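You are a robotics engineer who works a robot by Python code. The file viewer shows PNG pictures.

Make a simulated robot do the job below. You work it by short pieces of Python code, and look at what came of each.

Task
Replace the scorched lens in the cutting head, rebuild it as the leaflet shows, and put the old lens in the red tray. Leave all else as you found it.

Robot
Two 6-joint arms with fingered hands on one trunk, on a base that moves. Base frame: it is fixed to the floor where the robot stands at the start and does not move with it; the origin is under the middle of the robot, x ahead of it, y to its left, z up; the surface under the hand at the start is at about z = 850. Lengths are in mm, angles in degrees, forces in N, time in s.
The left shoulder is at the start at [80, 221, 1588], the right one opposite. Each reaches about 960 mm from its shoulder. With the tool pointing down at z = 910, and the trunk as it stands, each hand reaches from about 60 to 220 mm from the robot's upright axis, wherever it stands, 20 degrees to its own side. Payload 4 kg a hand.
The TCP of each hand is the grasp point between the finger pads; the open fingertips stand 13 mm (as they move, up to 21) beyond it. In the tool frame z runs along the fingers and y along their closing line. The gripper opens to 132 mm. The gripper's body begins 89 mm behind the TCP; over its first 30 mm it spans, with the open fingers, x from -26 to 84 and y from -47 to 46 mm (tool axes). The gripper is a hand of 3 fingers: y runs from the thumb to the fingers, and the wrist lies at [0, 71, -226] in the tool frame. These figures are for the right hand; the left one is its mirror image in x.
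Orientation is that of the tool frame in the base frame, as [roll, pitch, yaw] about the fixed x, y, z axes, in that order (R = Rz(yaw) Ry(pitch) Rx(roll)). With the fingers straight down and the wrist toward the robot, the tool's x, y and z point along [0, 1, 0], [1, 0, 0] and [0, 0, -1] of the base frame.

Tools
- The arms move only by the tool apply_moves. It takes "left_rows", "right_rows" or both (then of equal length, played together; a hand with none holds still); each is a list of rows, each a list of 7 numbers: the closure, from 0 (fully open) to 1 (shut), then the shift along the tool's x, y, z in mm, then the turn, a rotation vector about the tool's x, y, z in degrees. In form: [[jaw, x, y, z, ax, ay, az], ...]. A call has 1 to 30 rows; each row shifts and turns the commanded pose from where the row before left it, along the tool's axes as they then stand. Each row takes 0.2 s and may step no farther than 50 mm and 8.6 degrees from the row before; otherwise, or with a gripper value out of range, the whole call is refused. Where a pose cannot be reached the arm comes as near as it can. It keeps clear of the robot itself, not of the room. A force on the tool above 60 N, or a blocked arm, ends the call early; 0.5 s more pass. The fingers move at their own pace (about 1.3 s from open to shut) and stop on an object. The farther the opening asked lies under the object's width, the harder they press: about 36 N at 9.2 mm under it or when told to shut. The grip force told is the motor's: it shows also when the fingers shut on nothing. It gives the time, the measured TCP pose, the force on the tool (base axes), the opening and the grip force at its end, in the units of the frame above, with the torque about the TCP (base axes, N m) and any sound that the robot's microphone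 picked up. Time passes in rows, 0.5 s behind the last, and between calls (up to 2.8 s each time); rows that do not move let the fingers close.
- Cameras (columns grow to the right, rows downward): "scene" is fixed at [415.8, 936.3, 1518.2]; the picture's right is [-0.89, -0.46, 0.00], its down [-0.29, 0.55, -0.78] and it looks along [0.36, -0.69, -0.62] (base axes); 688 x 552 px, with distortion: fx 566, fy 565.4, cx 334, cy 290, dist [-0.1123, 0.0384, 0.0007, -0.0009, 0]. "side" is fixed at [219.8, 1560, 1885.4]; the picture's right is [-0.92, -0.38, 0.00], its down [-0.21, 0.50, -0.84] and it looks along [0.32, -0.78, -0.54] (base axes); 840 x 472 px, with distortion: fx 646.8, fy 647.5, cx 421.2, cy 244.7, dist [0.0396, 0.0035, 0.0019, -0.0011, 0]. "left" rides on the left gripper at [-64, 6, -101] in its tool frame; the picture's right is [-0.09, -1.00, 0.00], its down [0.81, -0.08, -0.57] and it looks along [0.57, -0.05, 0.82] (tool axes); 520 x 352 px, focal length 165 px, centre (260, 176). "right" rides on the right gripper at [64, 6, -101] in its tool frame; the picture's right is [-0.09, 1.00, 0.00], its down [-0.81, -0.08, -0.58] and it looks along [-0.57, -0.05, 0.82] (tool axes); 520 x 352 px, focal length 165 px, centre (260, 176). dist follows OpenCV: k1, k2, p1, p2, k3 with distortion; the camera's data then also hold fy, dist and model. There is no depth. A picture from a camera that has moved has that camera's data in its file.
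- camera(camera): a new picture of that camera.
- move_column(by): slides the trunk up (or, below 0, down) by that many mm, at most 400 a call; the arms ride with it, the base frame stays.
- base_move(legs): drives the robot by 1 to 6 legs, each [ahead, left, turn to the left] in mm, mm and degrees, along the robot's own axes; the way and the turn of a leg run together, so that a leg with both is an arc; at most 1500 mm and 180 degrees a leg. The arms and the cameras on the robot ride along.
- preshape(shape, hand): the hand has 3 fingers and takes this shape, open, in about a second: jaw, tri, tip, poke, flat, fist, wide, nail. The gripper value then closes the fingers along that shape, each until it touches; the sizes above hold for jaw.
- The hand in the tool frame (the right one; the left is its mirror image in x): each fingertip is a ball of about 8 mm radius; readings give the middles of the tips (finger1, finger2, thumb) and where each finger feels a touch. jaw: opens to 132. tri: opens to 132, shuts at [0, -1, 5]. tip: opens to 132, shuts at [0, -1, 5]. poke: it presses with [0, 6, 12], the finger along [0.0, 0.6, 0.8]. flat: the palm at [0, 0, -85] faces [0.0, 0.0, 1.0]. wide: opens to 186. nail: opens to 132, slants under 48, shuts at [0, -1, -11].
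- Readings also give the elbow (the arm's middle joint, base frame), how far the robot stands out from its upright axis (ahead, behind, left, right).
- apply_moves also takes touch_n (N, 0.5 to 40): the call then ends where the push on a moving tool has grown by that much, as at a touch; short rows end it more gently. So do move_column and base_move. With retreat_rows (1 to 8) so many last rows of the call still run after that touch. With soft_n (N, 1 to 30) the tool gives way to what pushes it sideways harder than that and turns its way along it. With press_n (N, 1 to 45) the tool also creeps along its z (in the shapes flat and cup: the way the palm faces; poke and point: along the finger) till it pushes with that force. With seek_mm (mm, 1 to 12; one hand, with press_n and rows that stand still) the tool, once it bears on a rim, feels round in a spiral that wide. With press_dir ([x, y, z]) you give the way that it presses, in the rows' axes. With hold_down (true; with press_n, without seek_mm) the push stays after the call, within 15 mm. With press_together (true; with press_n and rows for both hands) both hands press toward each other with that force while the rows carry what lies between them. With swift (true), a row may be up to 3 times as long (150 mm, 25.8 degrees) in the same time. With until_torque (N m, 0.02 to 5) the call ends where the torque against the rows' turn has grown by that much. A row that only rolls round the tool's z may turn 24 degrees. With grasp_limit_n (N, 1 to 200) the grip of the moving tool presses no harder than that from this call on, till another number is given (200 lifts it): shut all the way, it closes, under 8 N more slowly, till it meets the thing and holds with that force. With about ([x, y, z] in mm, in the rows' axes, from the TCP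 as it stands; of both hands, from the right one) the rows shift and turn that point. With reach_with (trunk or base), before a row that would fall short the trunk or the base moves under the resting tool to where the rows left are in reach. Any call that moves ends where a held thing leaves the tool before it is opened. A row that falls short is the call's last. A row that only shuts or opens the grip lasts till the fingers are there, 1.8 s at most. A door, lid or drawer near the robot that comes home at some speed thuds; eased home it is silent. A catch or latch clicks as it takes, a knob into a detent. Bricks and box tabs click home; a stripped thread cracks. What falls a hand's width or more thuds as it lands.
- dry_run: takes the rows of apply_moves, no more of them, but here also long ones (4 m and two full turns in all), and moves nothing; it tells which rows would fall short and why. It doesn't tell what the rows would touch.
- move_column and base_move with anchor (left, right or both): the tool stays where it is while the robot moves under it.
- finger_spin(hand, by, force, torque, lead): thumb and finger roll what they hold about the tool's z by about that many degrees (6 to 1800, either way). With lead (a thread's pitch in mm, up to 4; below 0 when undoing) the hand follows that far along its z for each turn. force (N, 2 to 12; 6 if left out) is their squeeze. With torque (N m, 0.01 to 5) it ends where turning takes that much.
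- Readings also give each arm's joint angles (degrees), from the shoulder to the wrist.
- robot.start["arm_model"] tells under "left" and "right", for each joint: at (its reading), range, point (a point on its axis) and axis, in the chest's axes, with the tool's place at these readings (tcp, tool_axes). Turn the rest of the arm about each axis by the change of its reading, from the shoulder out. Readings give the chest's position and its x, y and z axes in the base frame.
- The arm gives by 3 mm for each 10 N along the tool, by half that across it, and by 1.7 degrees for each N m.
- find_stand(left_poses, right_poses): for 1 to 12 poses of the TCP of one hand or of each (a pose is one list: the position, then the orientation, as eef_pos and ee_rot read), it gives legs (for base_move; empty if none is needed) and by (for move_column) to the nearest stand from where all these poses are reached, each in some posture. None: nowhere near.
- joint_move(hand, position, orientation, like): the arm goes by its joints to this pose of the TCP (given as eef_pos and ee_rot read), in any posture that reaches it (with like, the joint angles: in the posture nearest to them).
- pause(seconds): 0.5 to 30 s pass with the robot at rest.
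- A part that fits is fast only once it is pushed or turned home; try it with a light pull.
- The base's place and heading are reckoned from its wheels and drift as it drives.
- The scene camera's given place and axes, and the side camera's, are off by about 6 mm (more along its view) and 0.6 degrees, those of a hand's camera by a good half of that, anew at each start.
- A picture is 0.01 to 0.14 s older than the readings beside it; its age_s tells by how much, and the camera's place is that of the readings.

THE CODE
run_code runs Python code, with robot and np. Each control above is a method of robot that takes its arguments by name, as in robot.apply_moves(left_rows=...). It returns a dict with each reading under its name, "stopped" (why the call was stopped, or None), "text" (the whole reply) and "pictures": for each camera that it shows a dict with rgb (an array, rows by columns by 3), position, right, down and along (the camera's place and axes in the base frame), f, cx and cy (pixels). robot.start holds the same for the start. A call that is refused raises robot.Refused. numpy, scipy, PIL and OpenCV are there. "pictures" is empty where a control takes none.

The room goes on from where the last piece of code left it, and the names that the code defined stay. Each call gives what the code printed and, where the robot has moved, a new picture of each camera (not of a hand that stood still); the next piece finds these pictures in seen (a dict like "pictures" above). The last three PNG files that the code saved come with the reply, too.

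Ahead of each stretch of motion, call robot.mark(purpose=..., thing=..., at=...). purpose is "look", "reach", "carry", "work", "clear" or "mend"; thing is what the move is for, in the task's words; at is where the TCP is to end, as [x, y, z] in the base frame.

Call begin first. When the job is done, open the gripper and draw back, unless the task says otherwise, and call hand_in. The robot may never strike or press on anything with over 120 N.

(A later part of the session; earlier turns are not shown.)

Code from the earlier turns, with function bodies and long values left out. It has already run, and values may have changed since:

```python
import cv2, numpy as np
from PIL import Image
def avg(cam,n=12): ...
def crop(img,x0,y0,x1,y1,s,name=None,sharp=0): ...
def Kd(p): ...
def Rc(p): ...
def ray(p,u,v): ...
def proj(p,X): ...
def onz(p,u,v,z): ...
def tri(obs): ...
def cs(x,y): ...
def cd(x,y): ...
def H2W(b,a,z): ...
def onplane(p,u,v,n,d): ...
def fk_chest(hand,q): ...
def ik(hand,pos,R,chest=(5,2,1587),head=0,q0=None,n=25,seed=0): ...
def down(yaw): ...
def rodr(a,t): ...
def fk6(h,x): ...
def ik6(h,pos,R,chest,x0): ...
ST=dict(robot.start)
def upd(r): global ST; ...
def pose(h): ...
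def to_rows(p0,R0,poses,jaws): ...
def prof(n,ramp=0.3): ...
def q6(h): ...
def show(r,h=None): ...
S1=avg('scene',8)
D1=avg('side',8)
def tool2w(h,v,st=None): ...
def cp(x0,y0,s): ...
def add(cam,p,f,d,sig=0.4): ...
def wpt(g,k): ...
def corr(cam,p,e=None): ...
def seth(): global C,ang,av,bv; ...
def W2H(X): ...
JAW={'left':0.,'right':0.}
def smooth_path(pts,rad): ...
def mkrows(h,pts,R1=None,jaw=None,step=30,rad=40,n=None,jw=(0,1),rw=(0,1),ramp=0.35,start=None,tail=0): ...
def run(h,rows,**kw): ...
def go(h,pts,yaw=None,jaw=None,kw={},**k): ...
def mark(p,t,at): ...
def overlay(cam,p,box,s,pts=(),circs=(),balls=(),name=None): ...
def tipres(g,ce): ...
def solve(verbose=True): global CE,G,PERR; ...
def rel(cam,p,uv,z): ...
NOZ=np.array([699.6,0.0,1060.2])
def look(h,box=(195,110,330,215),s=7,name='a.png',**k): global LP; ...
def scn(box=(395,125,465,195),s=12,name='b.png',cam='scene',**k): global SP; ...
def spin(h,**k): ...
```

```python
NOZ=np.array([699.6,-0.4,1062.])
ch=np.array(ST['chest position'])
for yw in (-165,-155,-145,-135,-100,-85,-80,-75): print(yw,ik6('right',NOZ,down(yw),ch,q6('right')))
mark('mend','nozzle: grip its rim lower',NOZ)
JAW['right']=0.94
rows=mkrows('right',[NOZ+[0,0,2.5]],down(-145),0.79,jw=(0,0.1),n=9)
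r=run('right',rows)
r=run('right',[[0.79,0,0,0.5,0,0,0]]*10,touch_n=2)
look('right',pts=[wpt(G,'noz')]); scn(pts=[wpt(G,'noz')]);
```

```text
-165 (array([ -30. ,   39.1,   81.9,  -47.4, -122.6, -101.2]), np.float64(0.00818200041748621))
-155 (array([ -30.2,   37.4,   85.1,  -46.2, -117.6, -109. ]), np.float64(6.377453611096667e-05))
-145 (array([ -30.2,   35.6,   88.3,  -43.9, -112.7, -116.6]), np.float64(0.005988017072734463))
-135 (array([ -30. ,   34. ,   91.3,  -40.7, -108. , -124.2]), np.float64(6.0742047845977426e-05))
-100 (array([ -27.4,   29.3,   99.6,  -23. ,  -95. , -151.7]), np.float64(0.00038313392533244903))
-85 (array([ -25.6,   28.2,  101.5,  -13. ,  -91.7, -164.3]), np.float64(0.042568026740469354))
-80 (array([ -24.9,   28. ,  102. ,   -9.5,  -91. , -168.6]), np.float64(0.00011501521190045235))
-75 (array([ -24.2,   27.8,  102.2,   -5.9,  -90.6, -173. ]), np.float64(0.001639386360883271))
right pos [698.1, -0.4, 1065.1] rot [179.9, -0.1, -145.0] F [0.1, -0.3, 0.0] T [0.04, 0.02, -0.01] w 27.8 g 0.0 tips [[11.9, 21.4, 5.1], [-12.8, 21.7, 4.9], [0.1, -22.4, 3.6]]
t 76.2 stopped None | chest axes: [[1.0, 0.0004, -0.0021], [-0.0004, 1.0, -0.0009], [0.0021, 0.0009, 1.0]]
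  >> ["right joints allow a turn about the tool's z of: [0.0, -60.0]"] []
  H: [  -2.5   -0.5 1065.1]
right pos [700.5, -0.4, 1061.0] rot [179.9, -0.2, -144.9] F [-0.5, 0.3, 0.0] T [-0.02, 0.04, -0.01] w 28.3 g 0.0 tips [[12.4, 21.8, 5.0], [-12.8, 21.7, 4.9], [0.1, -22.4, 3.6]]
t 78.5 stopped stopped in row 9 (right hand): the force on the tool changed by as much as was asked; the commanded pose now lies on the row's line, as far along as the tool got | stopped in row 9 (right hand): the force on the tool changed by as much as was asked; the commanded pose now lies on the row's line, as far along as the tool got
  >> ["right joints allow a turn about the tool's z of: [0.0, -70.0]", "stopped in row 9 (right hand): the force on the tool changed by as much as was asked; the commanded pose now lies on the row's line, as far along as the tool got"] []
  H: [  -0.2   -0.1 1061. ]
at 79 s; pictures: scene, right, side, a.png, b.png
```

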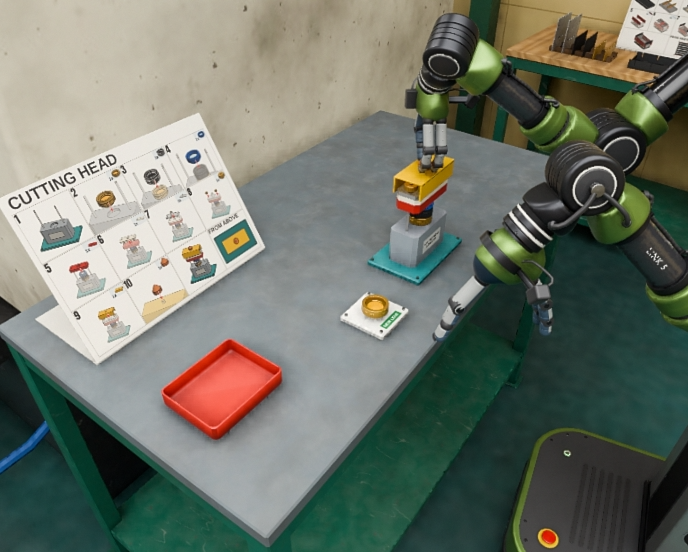

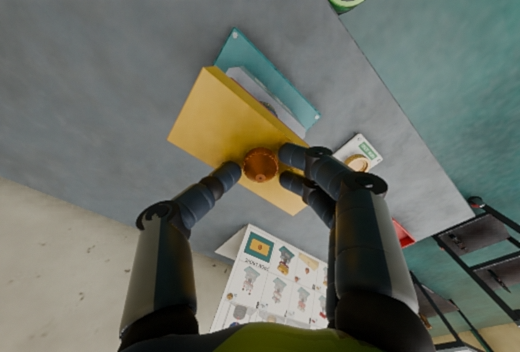

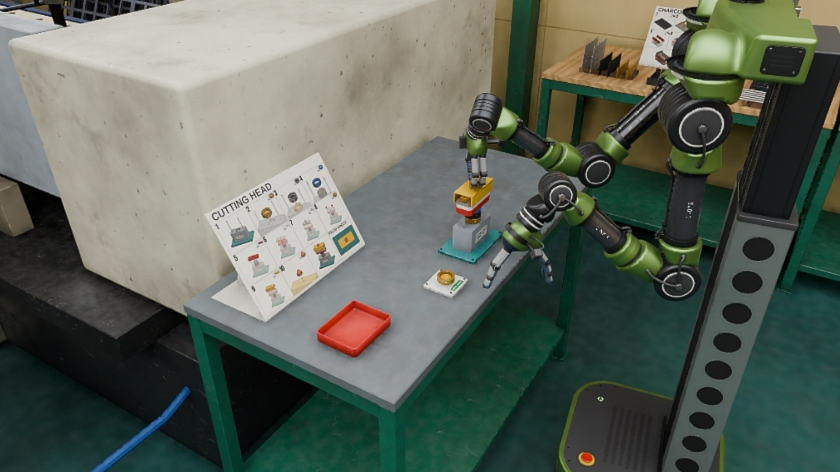

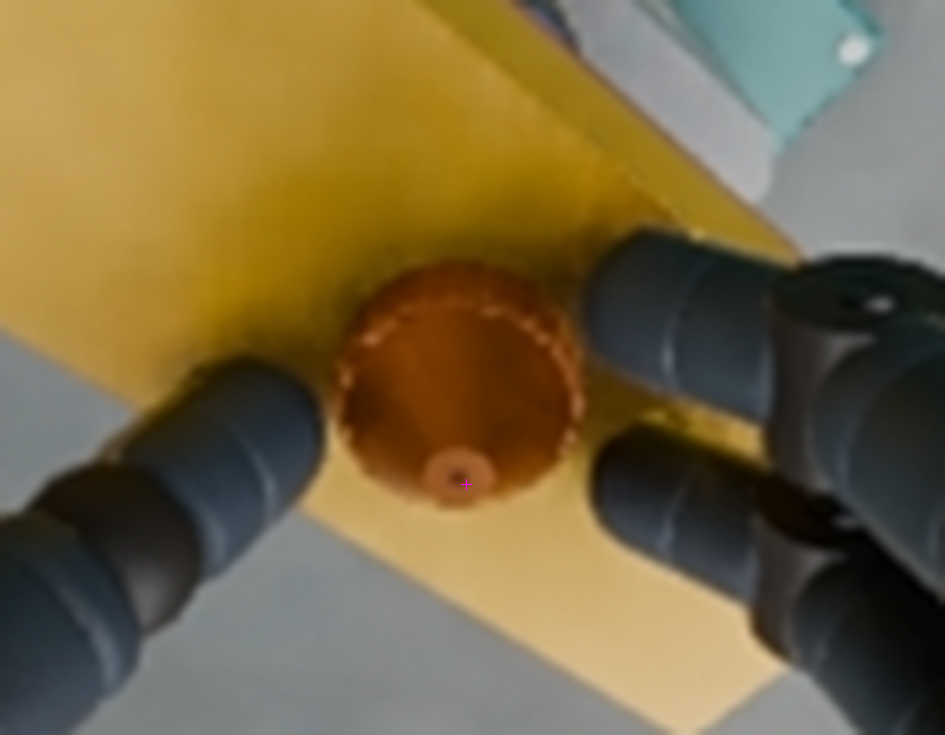

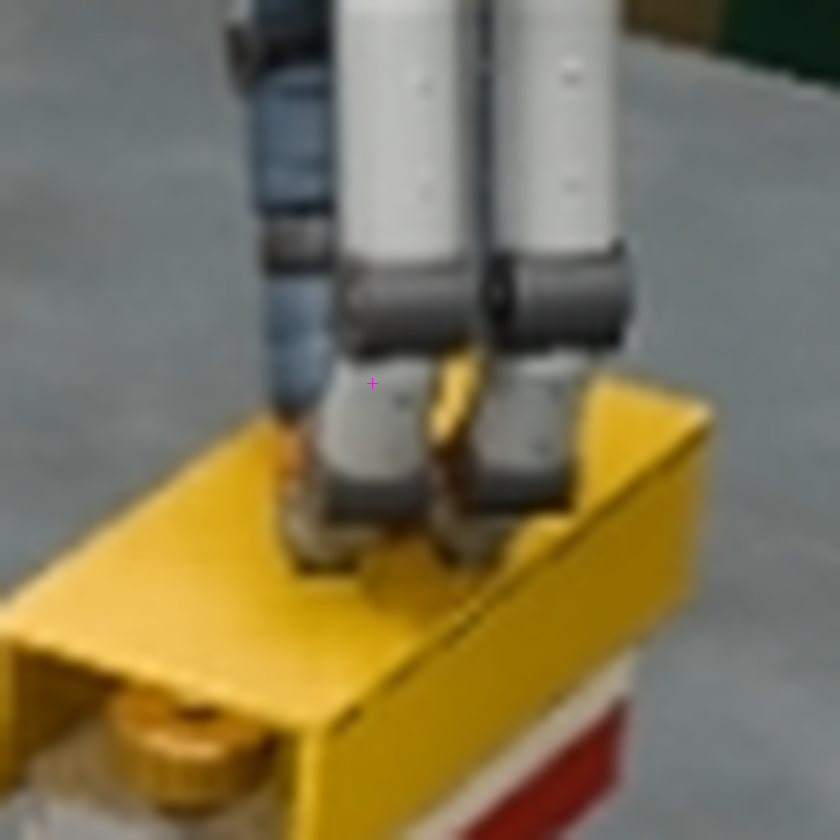

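```python
mark('work','unscrew the nozzle',[700,-0.4,1061.5])
r=run('right',[[1,0,0,0,0,0,0],[1,0,0,0,0,0,-4],[1,0,0,0,0,0,-8],[1,0,0,0,0,0,-8]],grasp_limit_n=18)
a=look('right',name=None)
r=run('right',[[1,0,0,0,0,0,-d] for d in (6,10,11,10,6)])
b=look('right',name=None); Image.fromarray(np.hstack([a,b])).save('a.png'); scn();
```

```text
right pos [700.1, 0.0, 1060.8] rot [180.0, 0.0, -125.3] F [0.9, 1.1, 0.6] T [-0.02, -0.01, -0.02] w 18.6 g 12.9 tips [[11.6, 16.3, 4.3], [-11.7, 14.5, 5.3], [-0.7, -17.6, 2.8]]
t 80.3 stopped None | chest axes: [[1.0, 0.0004, -0.0024], [-0.0004, 1.0, -0.0009], [0.0024, 0.0009, 1.0]]
  >> ["right joints allow a turn about the tool's z of: [20.0, -50.0]"] ['right_touch: [[7.2, 12.7, 4.9], [-8.0, 10.2, 5.3], [0.4, -12.2, 3.4]]']
  H: [  -0.6    0.2 1060.8]
right pos [699.6, 0.3, 1060.8] rot [179.9, 0.0, -82.1] F [1.1, 3.1, 1.4] T [0.01, -0.01, -0.02] w 18.9 g 18.3 tips [[12.7, 15.3, 5.2], [-11.7, 14.5, 5.3], [-0.7, -17.6, 2.8]]
t 81.8 stopped None | chest axes: [[1.0, 0.0005, -0.0022], [-0.0005, 1.0, -0.0011], [0.0022, 0.0011, 1.0]]
  >> ["right joints allow a turn about the tool's z of: [60.0, 0.0]"] ['right_touch: [[8.3, 12.6, 5.4], [-8.0, 10.3, 5.7], [0.0, -12.3, 4.2]]']
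  H: [  -1.2    0.4 1060.8]
at 82 s; pictures: scene, right, side, a.png, b.png
```

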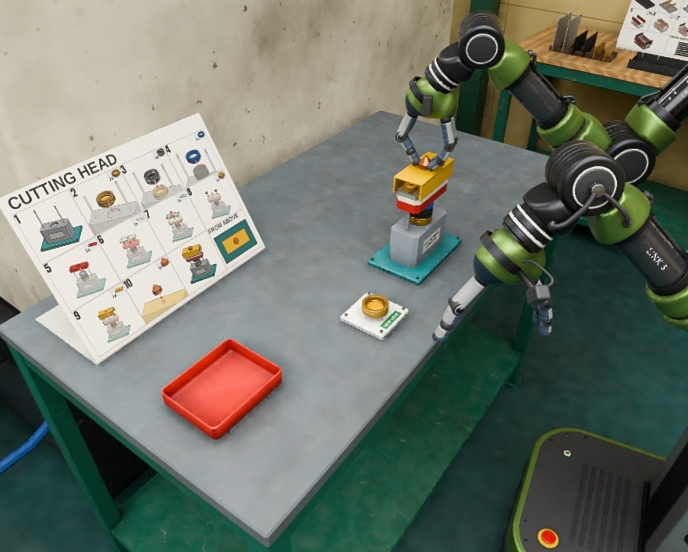

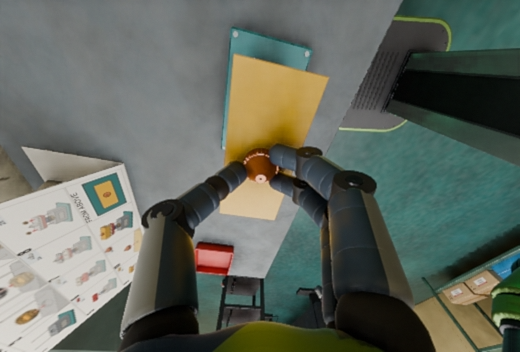

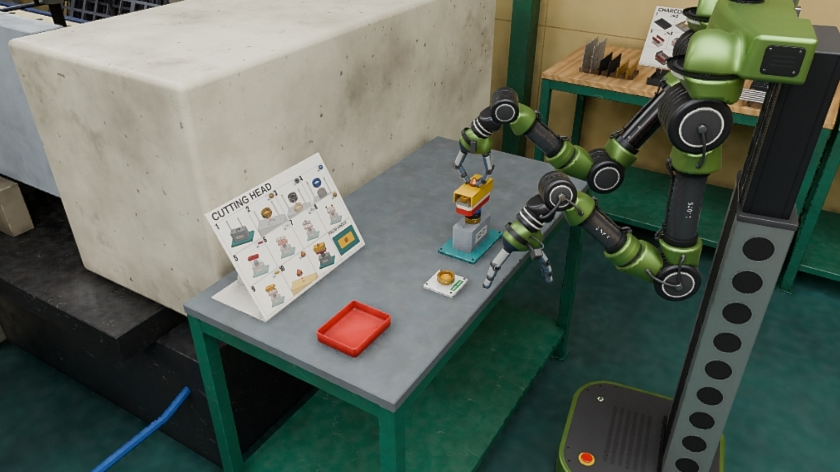

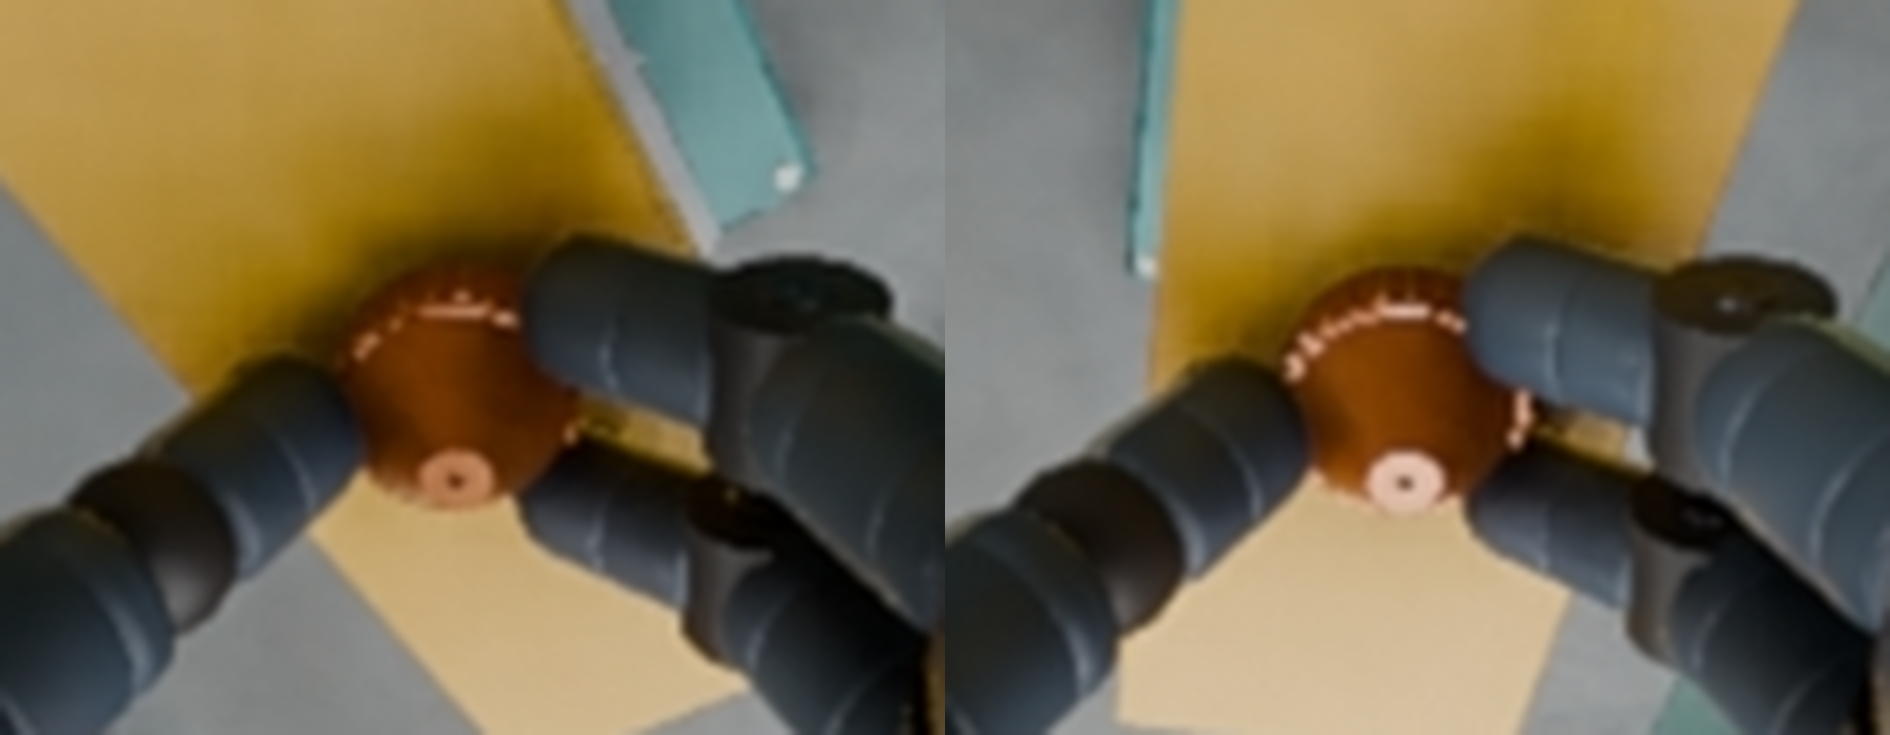

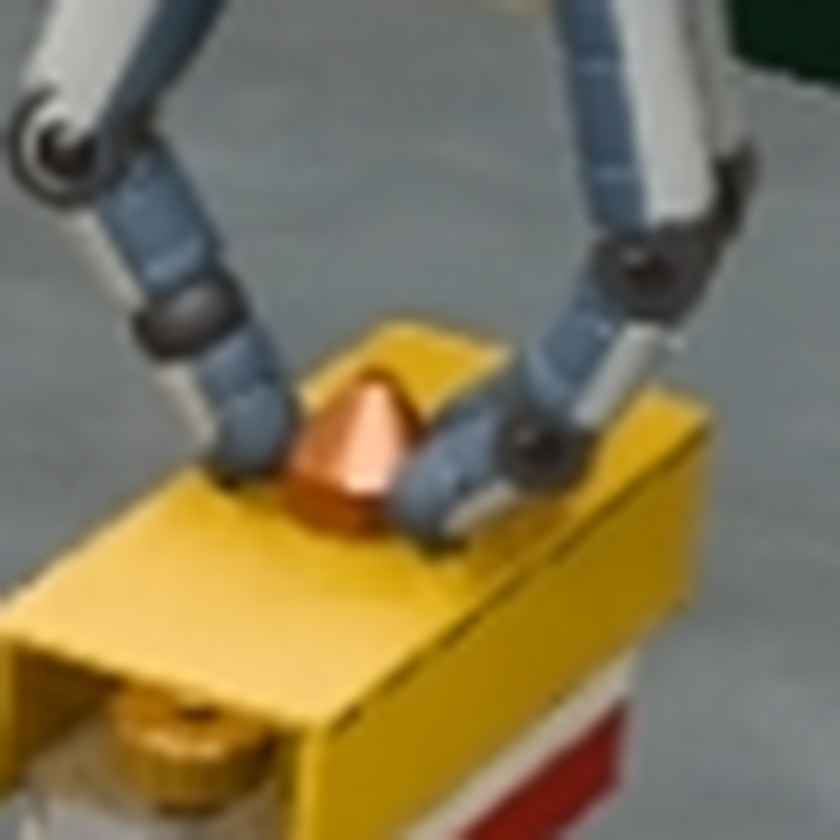

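```python
r=run('right',[[1,0,0,-0.7,0,0,0]]*6,touch_n=4)
look('right'); scn();
```

```text
right pos [699.6, 0.3, 1061.0] rot [179.9, 0.1, -82.1] F [0.9, 3.8, -0.5] T [0.06, 0.01, 0.03] w 18.9 g 18.0 tips [[12.7, 15.3, 5.2], [-11.7, 14.5, 5.3], [-0.7, -17.6, 2.8]]
t 83.6 stopped stopped in row 6 (right hand): the force on the tool changed by as much as was asked; the commanded pose now lies on the row's line, as far along as the tool got | stopped in row 6 (right hand): the force on the tool changed by as much as was asked; the commanded pose now lies on the row's line, as far along as the tool got
  >> ["right joints allow a turn about the tool's z of: [60.0, 0.0]", "stopped in row 6 (right hand): the force on the tool changed by as much as was asked; the commanded pose now lies on the row's line, as far along as the tool got"] ['right_touch: [[7.1, 10.8, 5.0], [-8.2, 9.7, 4.7], [0.7, -12.0, 3.2]]']
  H: [  -1.2    0.4 1061. ]
at 84 s; pictures: scene, side, a.png, b.png
```

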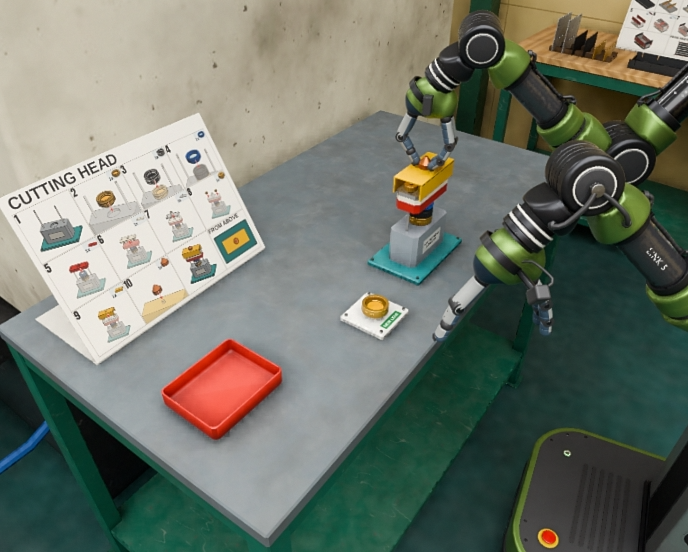

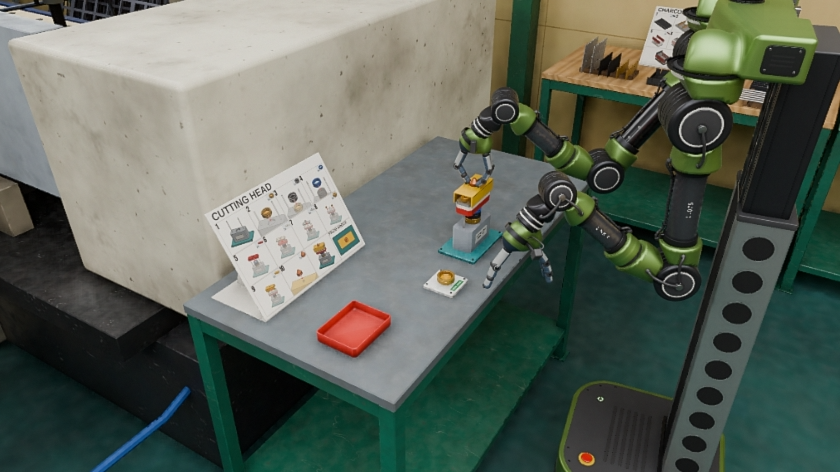

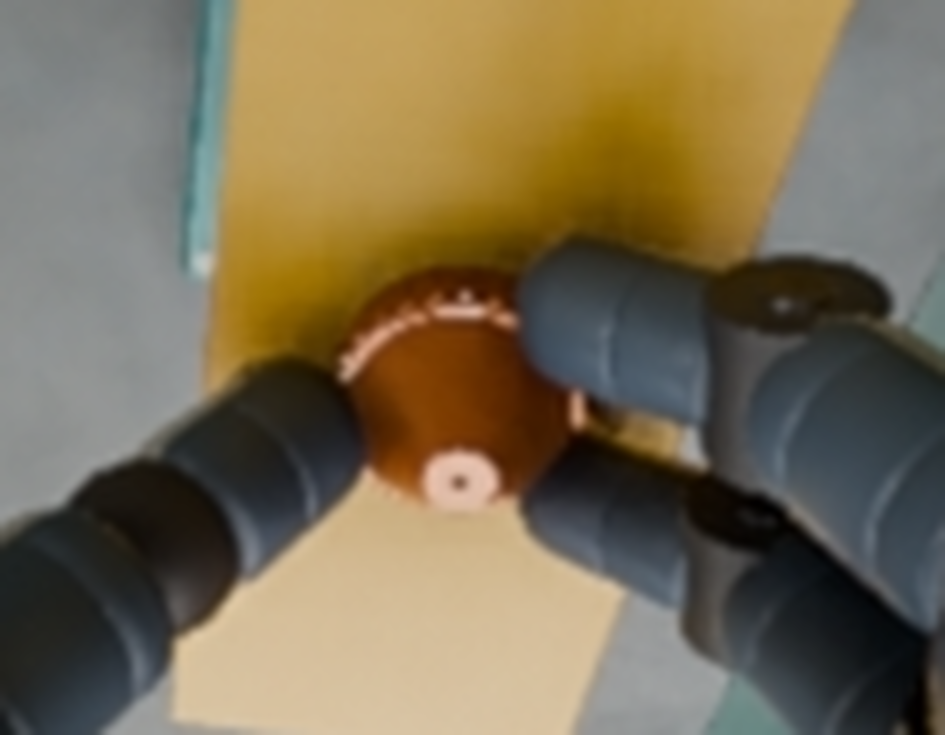

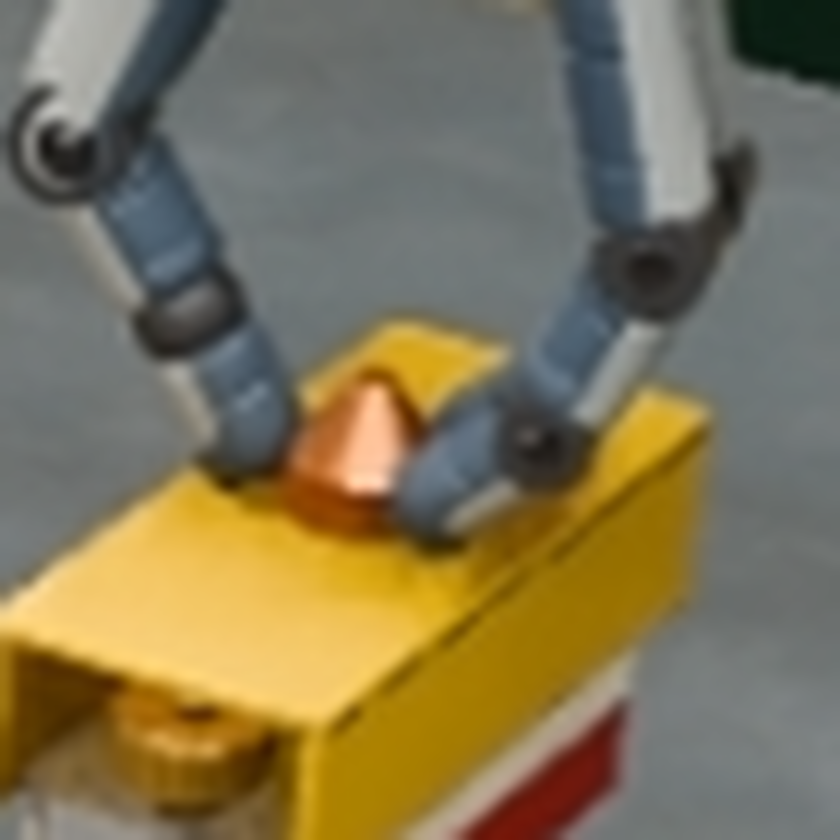

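```python
SH=np.array([.12,.25,.26,.25,.12])
def brief(r,h):
    upd(r); print(' pos',r[h+'_eef_pos'],'yaw',r[h+'_ee_rot'][2],'F',r.get(h+'_mean force',r[h+'_wrist_force']),'Tz',r[h+'_torque'][2],'w',r[h+'_gripper_width'],'g',r[h+'_grasp_force'],'touch',r.get(h+'_touch'),'t',r['time_s'],r['stopped'],r.get('sound',''))
    ex=[l for l in r['text'].split('\n') if not l.startswith(('left','right','time_s','trunk','robot x','stands','chest','stopped'))]
    if ex: print('   >>',ex)
def undo_stroke(h,jo,deg,dz_back,pull=1.3,dxy=(0,0),back=None,limit=18):
    # open, wind the wrist back (and shift), grip, turn anticlockwise, pull lightly
    back=deg if back is None else back
    p,R=pose(h); d=R.T@np.array([dxy[0],dxy[1],-dz_back])
    rows=[[jo,0,0,0,0,0,0],[jo,*map(float,d),0,0,0]]+[[jo,0,0,0,0,0,float(back*s)] for s in SH]+[[1,0,0,0,0,0,0]]
    rows+=[[1,0,0,0,0,0,float(-deg*s)] for s in SH]+[[1,0,0,-pull,0,0,0],[1,0,0,0,0,0,0],[1,0,0,0,0,0,0],[1,0,0,0,0,0,0]]
    r=robot.apply_moves(**{h+'_rows':rows},grasp_limit_n=limit); JAW[h]=1; brief(r,h); return r
def tipuv(p,guess,h='right'):
    im=cv2.GaussianBlur(p['rgb'].astype(float).sum(2),(0,0),.6); x,y=int(round(guess[0])),int(round(guess[1]))
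    w=im[y-2:y+3,x-2:x+3]; w=np.maximum(0,np.median(w)-w)**2; yy,xx=np.mgrid[y-2:y+3,x-2:x+3]; return np.array([(w*xx).sum(),(w*yy).sum()])/w.sum()
r=undo_stroke('right',0.79,66,0,dxy=(0,0.4),back=64)
NT=63+66
a=look('right',name=None); 
r=undo_stroke('right',0.79,66,1.0); NT+=66
b=look('right',name=None); Image.fromarray(np.hstack([a,b])).save('a.png'); scn();
```

```text
pos [699.8, -0.2, 1062.6] yaw -79.9 F [2.45, 0.47, -0.04] Tz -0.01 w 18.3 g 18.2 touch [[9.7, 10.2, 5.5], [-8.9, 9.0, 5.5], [1.6, -12.7, 5.1]] t 88.7 None 
 pos [700.3, 0.4, 1062.2] yaw -80.3 F [2.49, 0.72, -3.04] Tz -0.02 w 17.1 g 18.3 touch [[8.1, 10.6, 5.1], [-7.1, 12.1, 4.8], [-1.2, -10.3, 3.9]] t 93.9 None
at 94 s; pictures: scene, side, a.png, b.png
```

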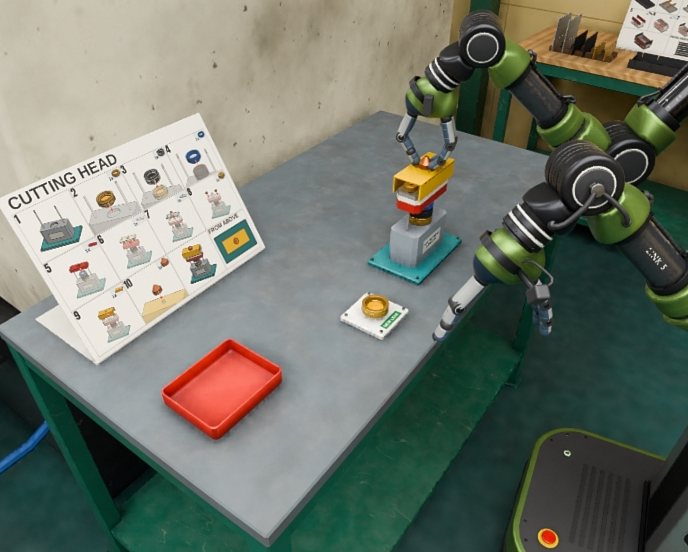

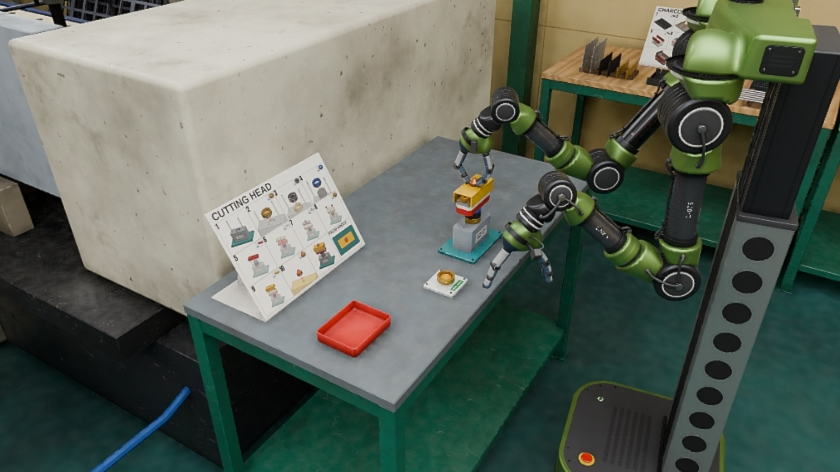

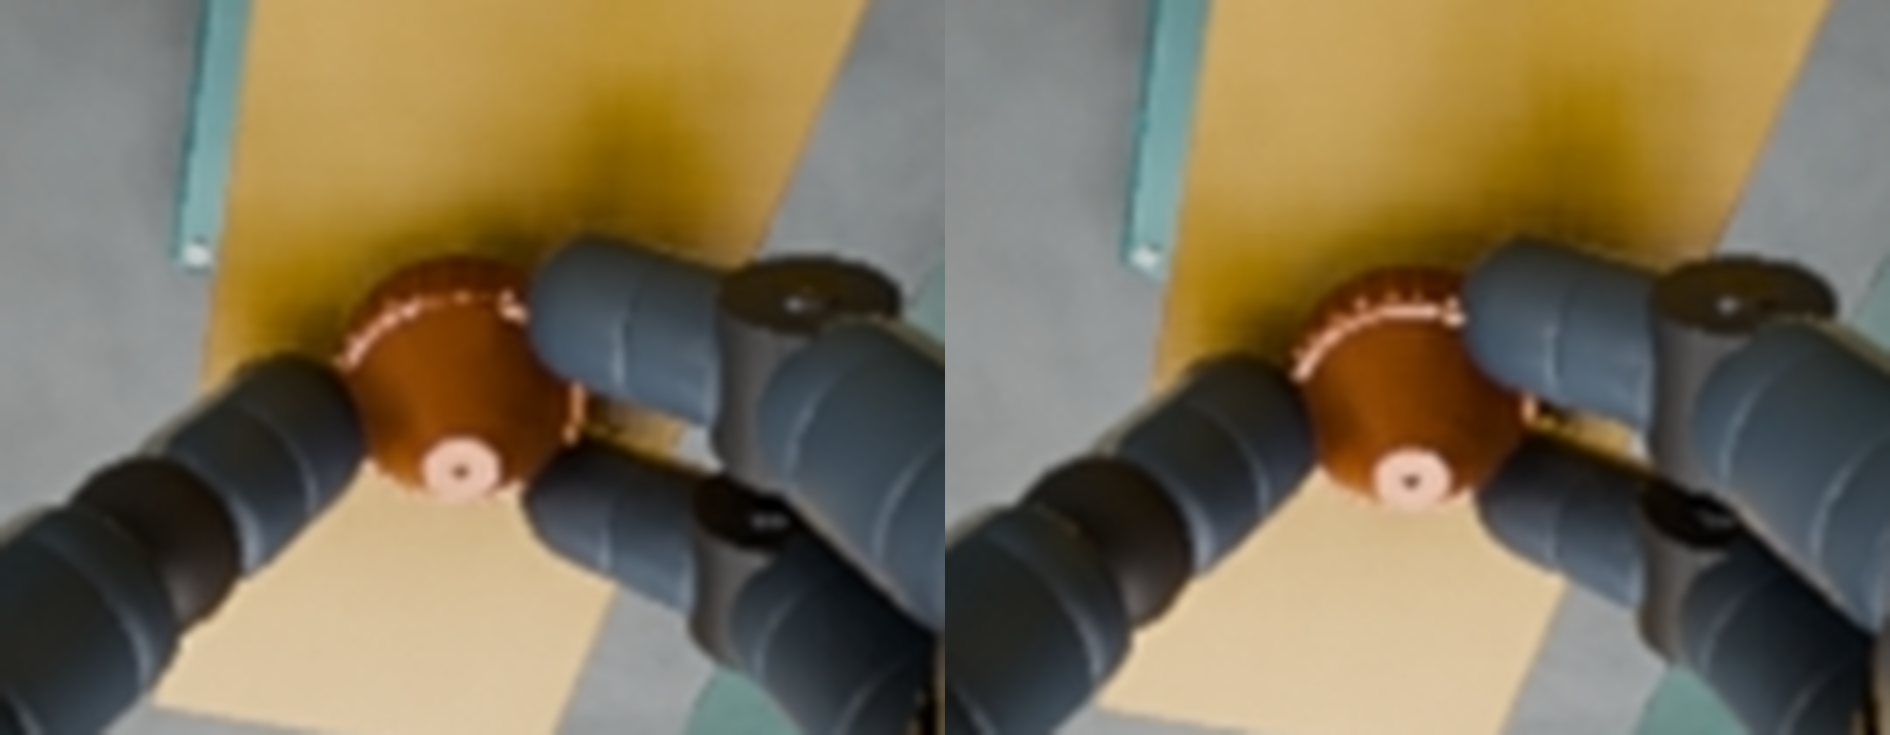

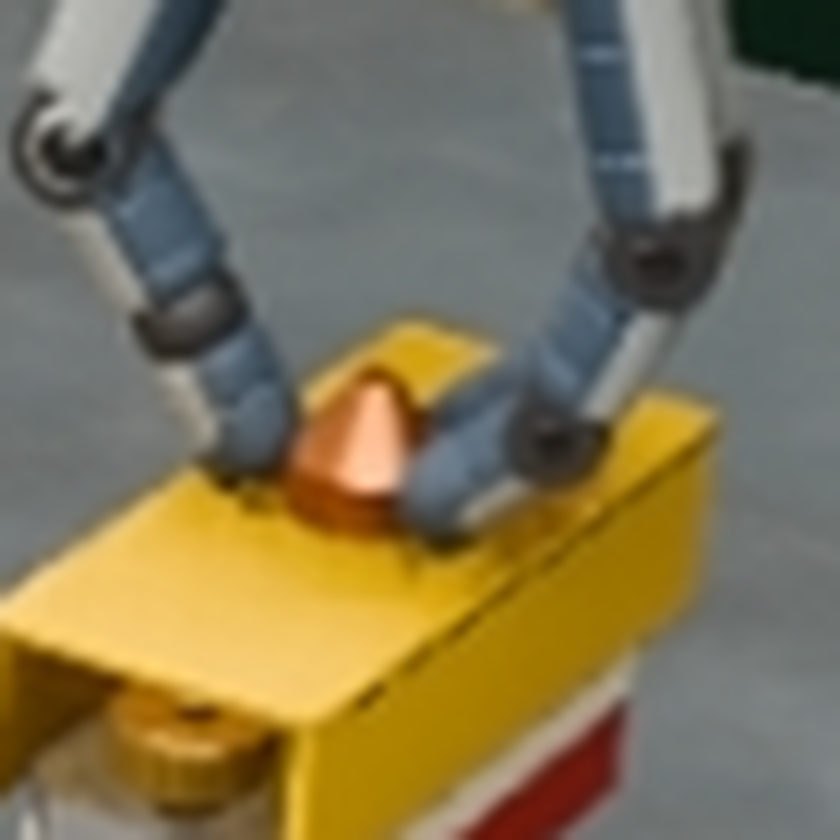

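```python
def fz(r,h): return r.get(h+'_mean force',r[h+'_wrist_force'])[2]
last=1.3
for i in range(5):
    r=undo_stroke('right',0.79,66,last-0.1,pull=2.0,dxy=(0.3,0.1) if i==0 else (0,0)); NT+=66; last=2.0
    p=avg('right',3); print('   turned',NT,'tip',tipuv(p,(260.7,178.5)))
    if fz(r,'right')>-1.2: break
look('right'); scn();
```

```text
pos [700.3, 1.4, 1063.5] yaw -79.9 F [0.43, 4.2, -2.58] Tz -0.01 w 18.3 g 17.7 touch [[7.4, 12.5, 5.0], [-8.8, 9.8, 5.9], [1.4, -10.6, 4.6]] t 99.2 None 
   turned 261 tip [261.6 176.4]
 pos [699.7, -0.1, 1066.7] yaw -80.0 F [-2.46, 0.99, 1.23] Tz -0.01 w 16.7 g 14.5 touch [[8.6, 10.6, 10.9], [-6.7, 12.0, 11.9], [-1.0, -11.9, 9.3]] t 105.2 None 
   turned 327 tip [261.1 179.6]
at 105 s; pictures: scene, right, side, a.png, b.png
```

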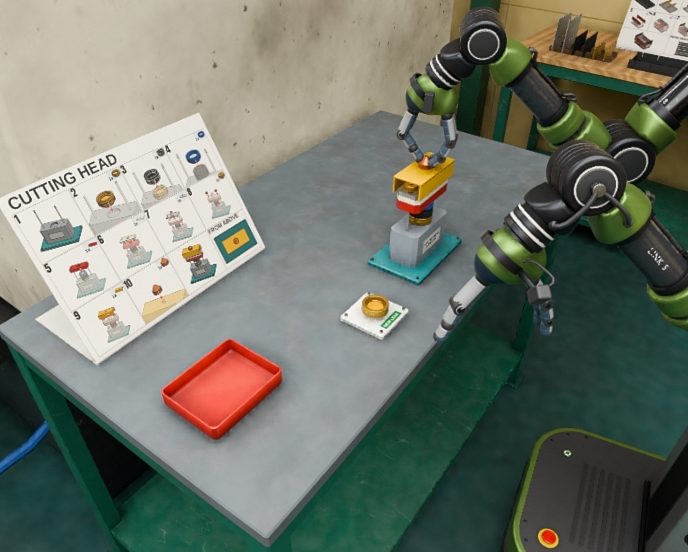

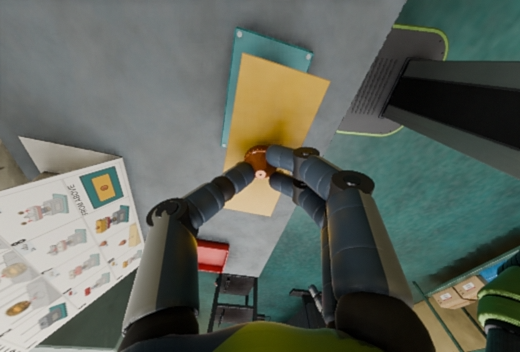

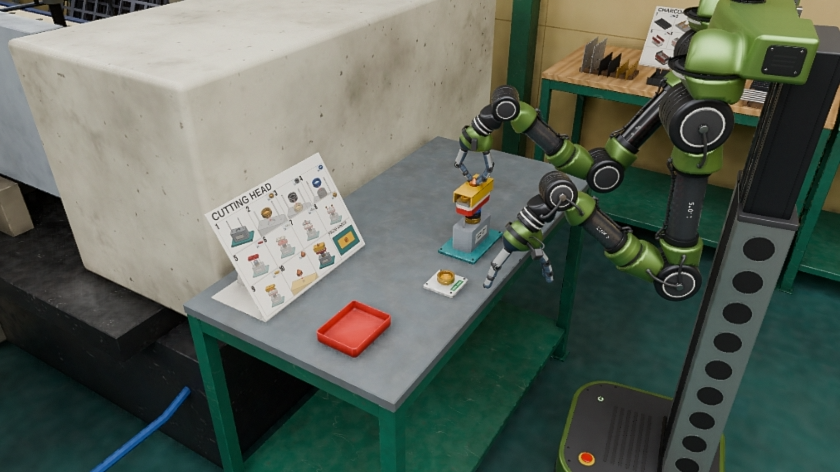

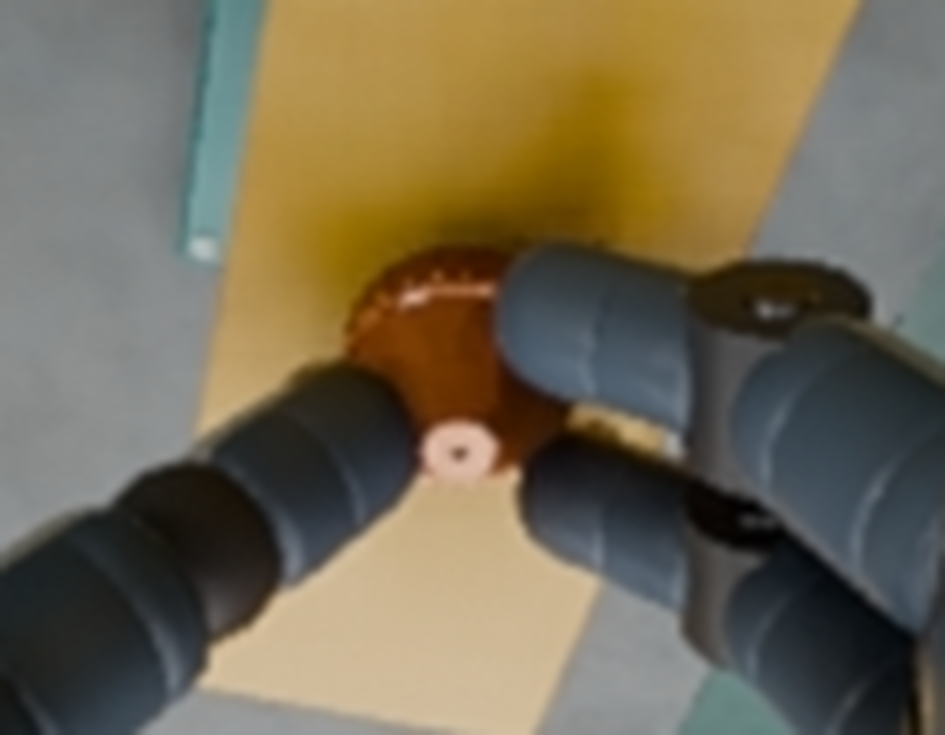

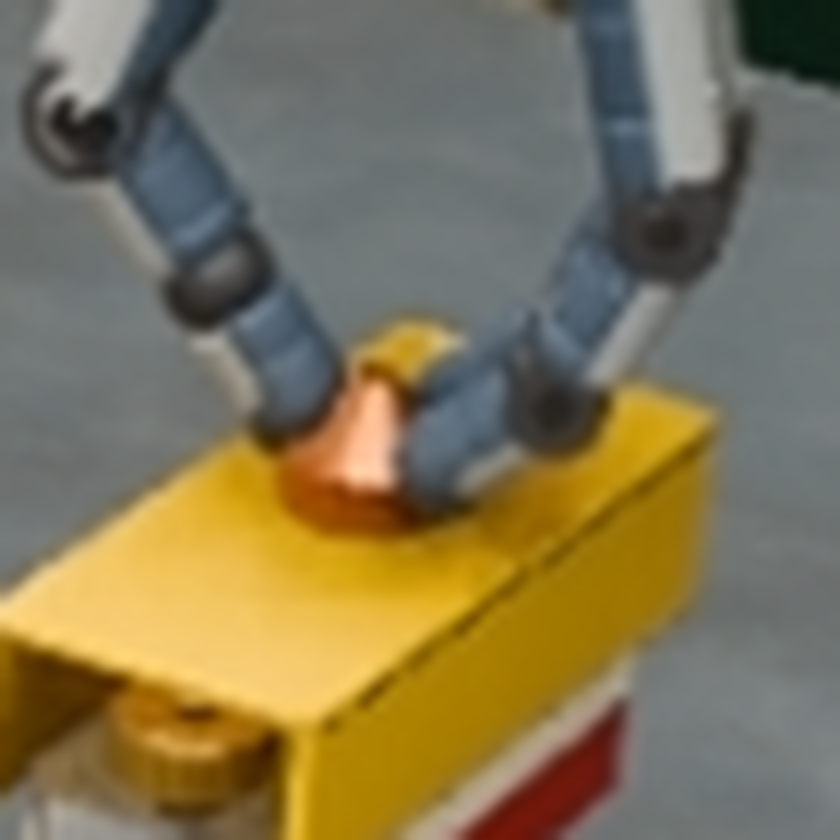

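```python
Sn=avg('scene',10); Dn=avg('side',10)
a=crop(S1['rgb'],412,148,440,178,25); b=crop(Sn['rgb'],412,148,440,178,25)
c=crop(D1['rgb'],463,172,486,196,30); d=crop(Dn['rgb'],463,172,486,196,30)
for im in (a,b,c,d):
    for y in range(0,im.shape[0],50): im[y,::6]=255
Image.fromarray(np.hstack([a,b])).save('a.png'); Image.fromarray(np.hstack([c,d])).save('b.png')
for P_ in (S1,Sn):
    im=P_['rgb'].astype(float); print(im[153:173,424:427,1].mean(1))
crop(S1['rgb'],135,275,190,325,18,'c.png');
```

```text
[152.7 190.  199.  136.3 150.  179.7 188.  192.3 199.7 202.3 204.  207.7 206.3  88.7  74.   79.   75.7 132.7 199.  200.7]
[125.3 145.3 104.3 101.  145.3 162.7 168.7 179.7 186.3 192.7 198.7 202.3 134.7  58.3  61.7  65.   87.3 138.3 153.7 159.7]
at 105 s; pictures: a.png, b.png, c.png
```

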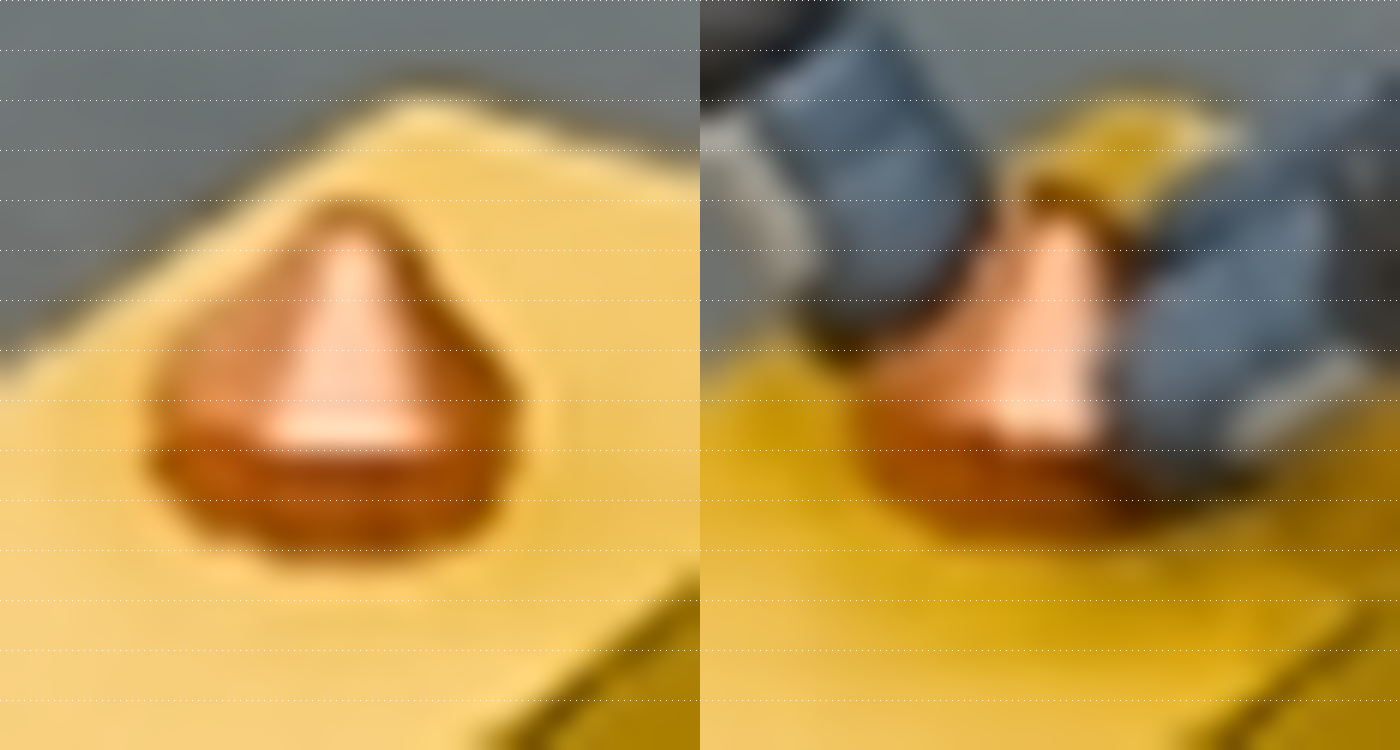

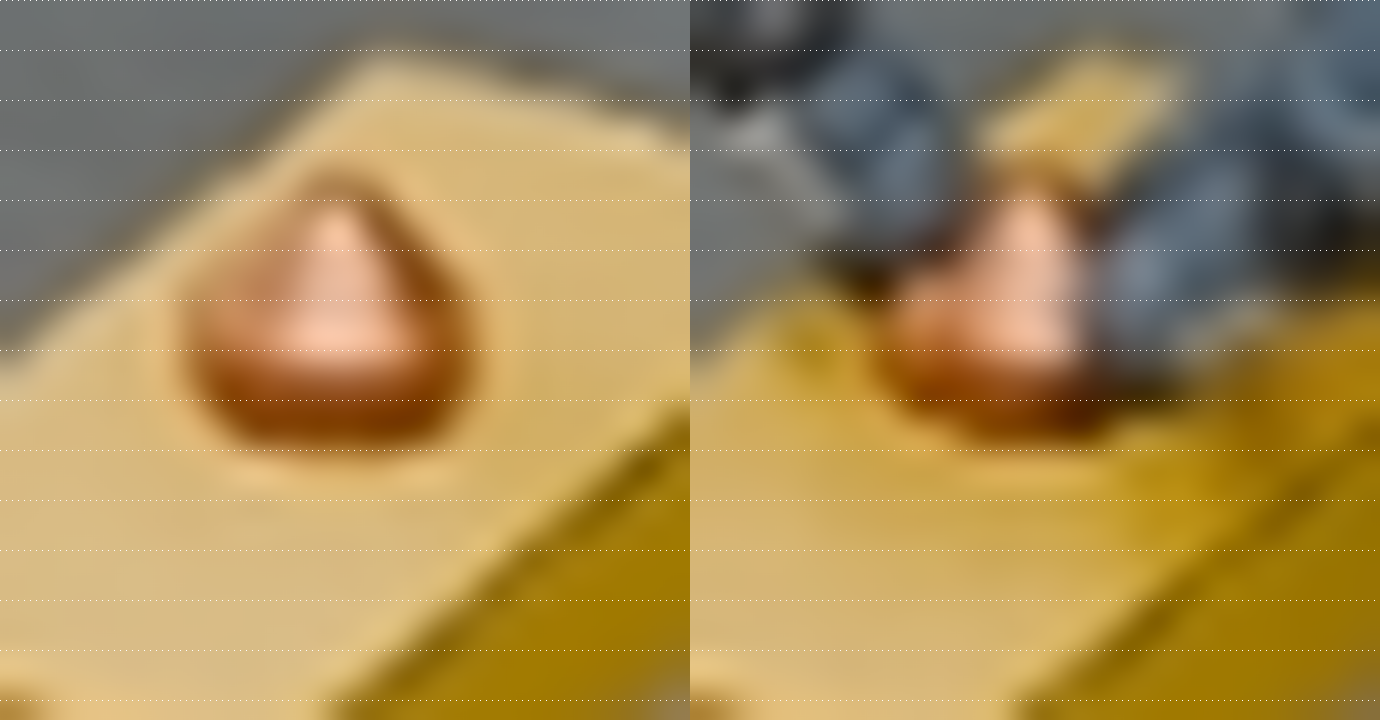

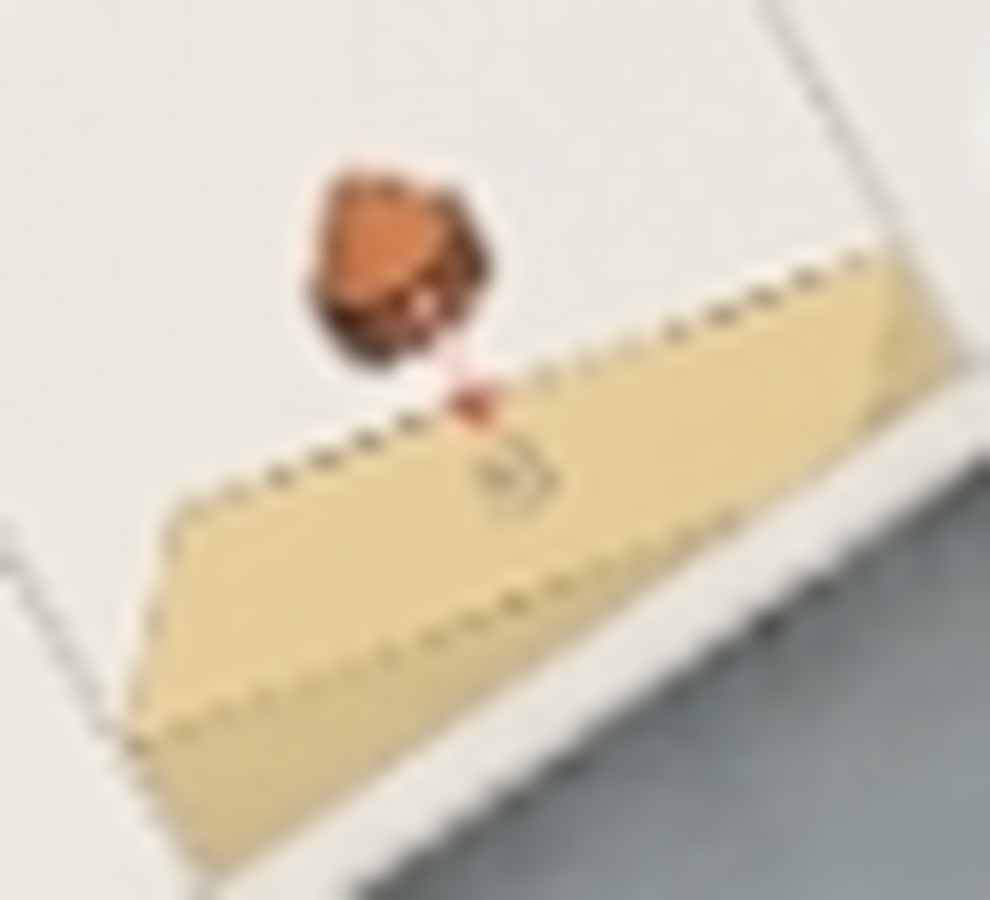

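```python
def stroke_rows(h,jo,deg,d=(0,0,0),back=None,sgn=-1):
    # sgn -1 undoes (anticlockwise from above); d = world shift made while open
    back=deg if back is None else back
    p,R=pose(h); dd=R.T@np.array(d,float)
    rows=[[jo,0,0,0,0,0,0]]
    for i,s in enumerate(SH): rows.append([jo,*(map(float,dd) if i==0 else (0,0,0)),0,0,float(-sgn*back*s)])
    rows+=[[1,0,0,0,0,0,0]]+[[1,0,0,0,0,0,float(sgn*deg*s)] for s in SH]
    return rows
def tipuv(p,guess=(260.7,178),R=6):
    im=cv2.GaussianBlur(p['rgb'].astype(float).sum(2),(0,0),.7); dog=cv2.GaussianBlur(im,(0,0),2.0)-im
    x,y=int(round(guess[0])),int(round(guess[1])); br=cv2.GaussianBlur(p['rgb'][...,2].astype(float),(0,0),2.5)
    sc=(dog*(br>br[y-R:y+R+1,x-R:x+R+1].max()*.85))[y-R:y+R+1,x-R:x+R+1]; j,i=np.unravel_index(sc.argmax(),sc.shape); x+=i-R;y+=j-R
    w=np.maximum(0,dog[y-1:y+2,x-1:x+2]); yy,xx=np.mgrid[y-1:y+2,x-1:x+2]; return np.array([(w*xx).sum(),(w*yy).sum()])/w.sum()
def nozh():
    im=avg('scene',4)['rgb'].astype(float); return im[153:173,424:427,1].mean(1).round()
mark('work','unscrew the nozzle',[700,0.3,1061.5])
p,_=pose('right')
r=robot.apply_moves(right_rows=stroke_rows('right',0.79,66,d=np.array([700,0.3,1061.6])-p),grasp_limit_n=12); brief(r,'right'); NT+=66
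print(tipuv(avg('right',3)),nozh())
look('right'); scn();
```

```text
pos [700.2, 2.1, 1060.5] yaw -80.2 F [0.2, 3.4, 1.4] Tz -0.05 w 20.3 g 12.5 touch [[9.0, 12.8, 6.8], [-7.5, 10.8, 4.8], [-1.5, -11.1, 3.0]] t 110.1 None 
[261.5 178.5] [141. 157. 112. 112. 151. 162. 172. 179. 187. 194. 200. 199. 126.  56.  53.  51.  79. 140. 150. 157.]
at 110 s; pictures: scene, right, side, a.png, b.png
```

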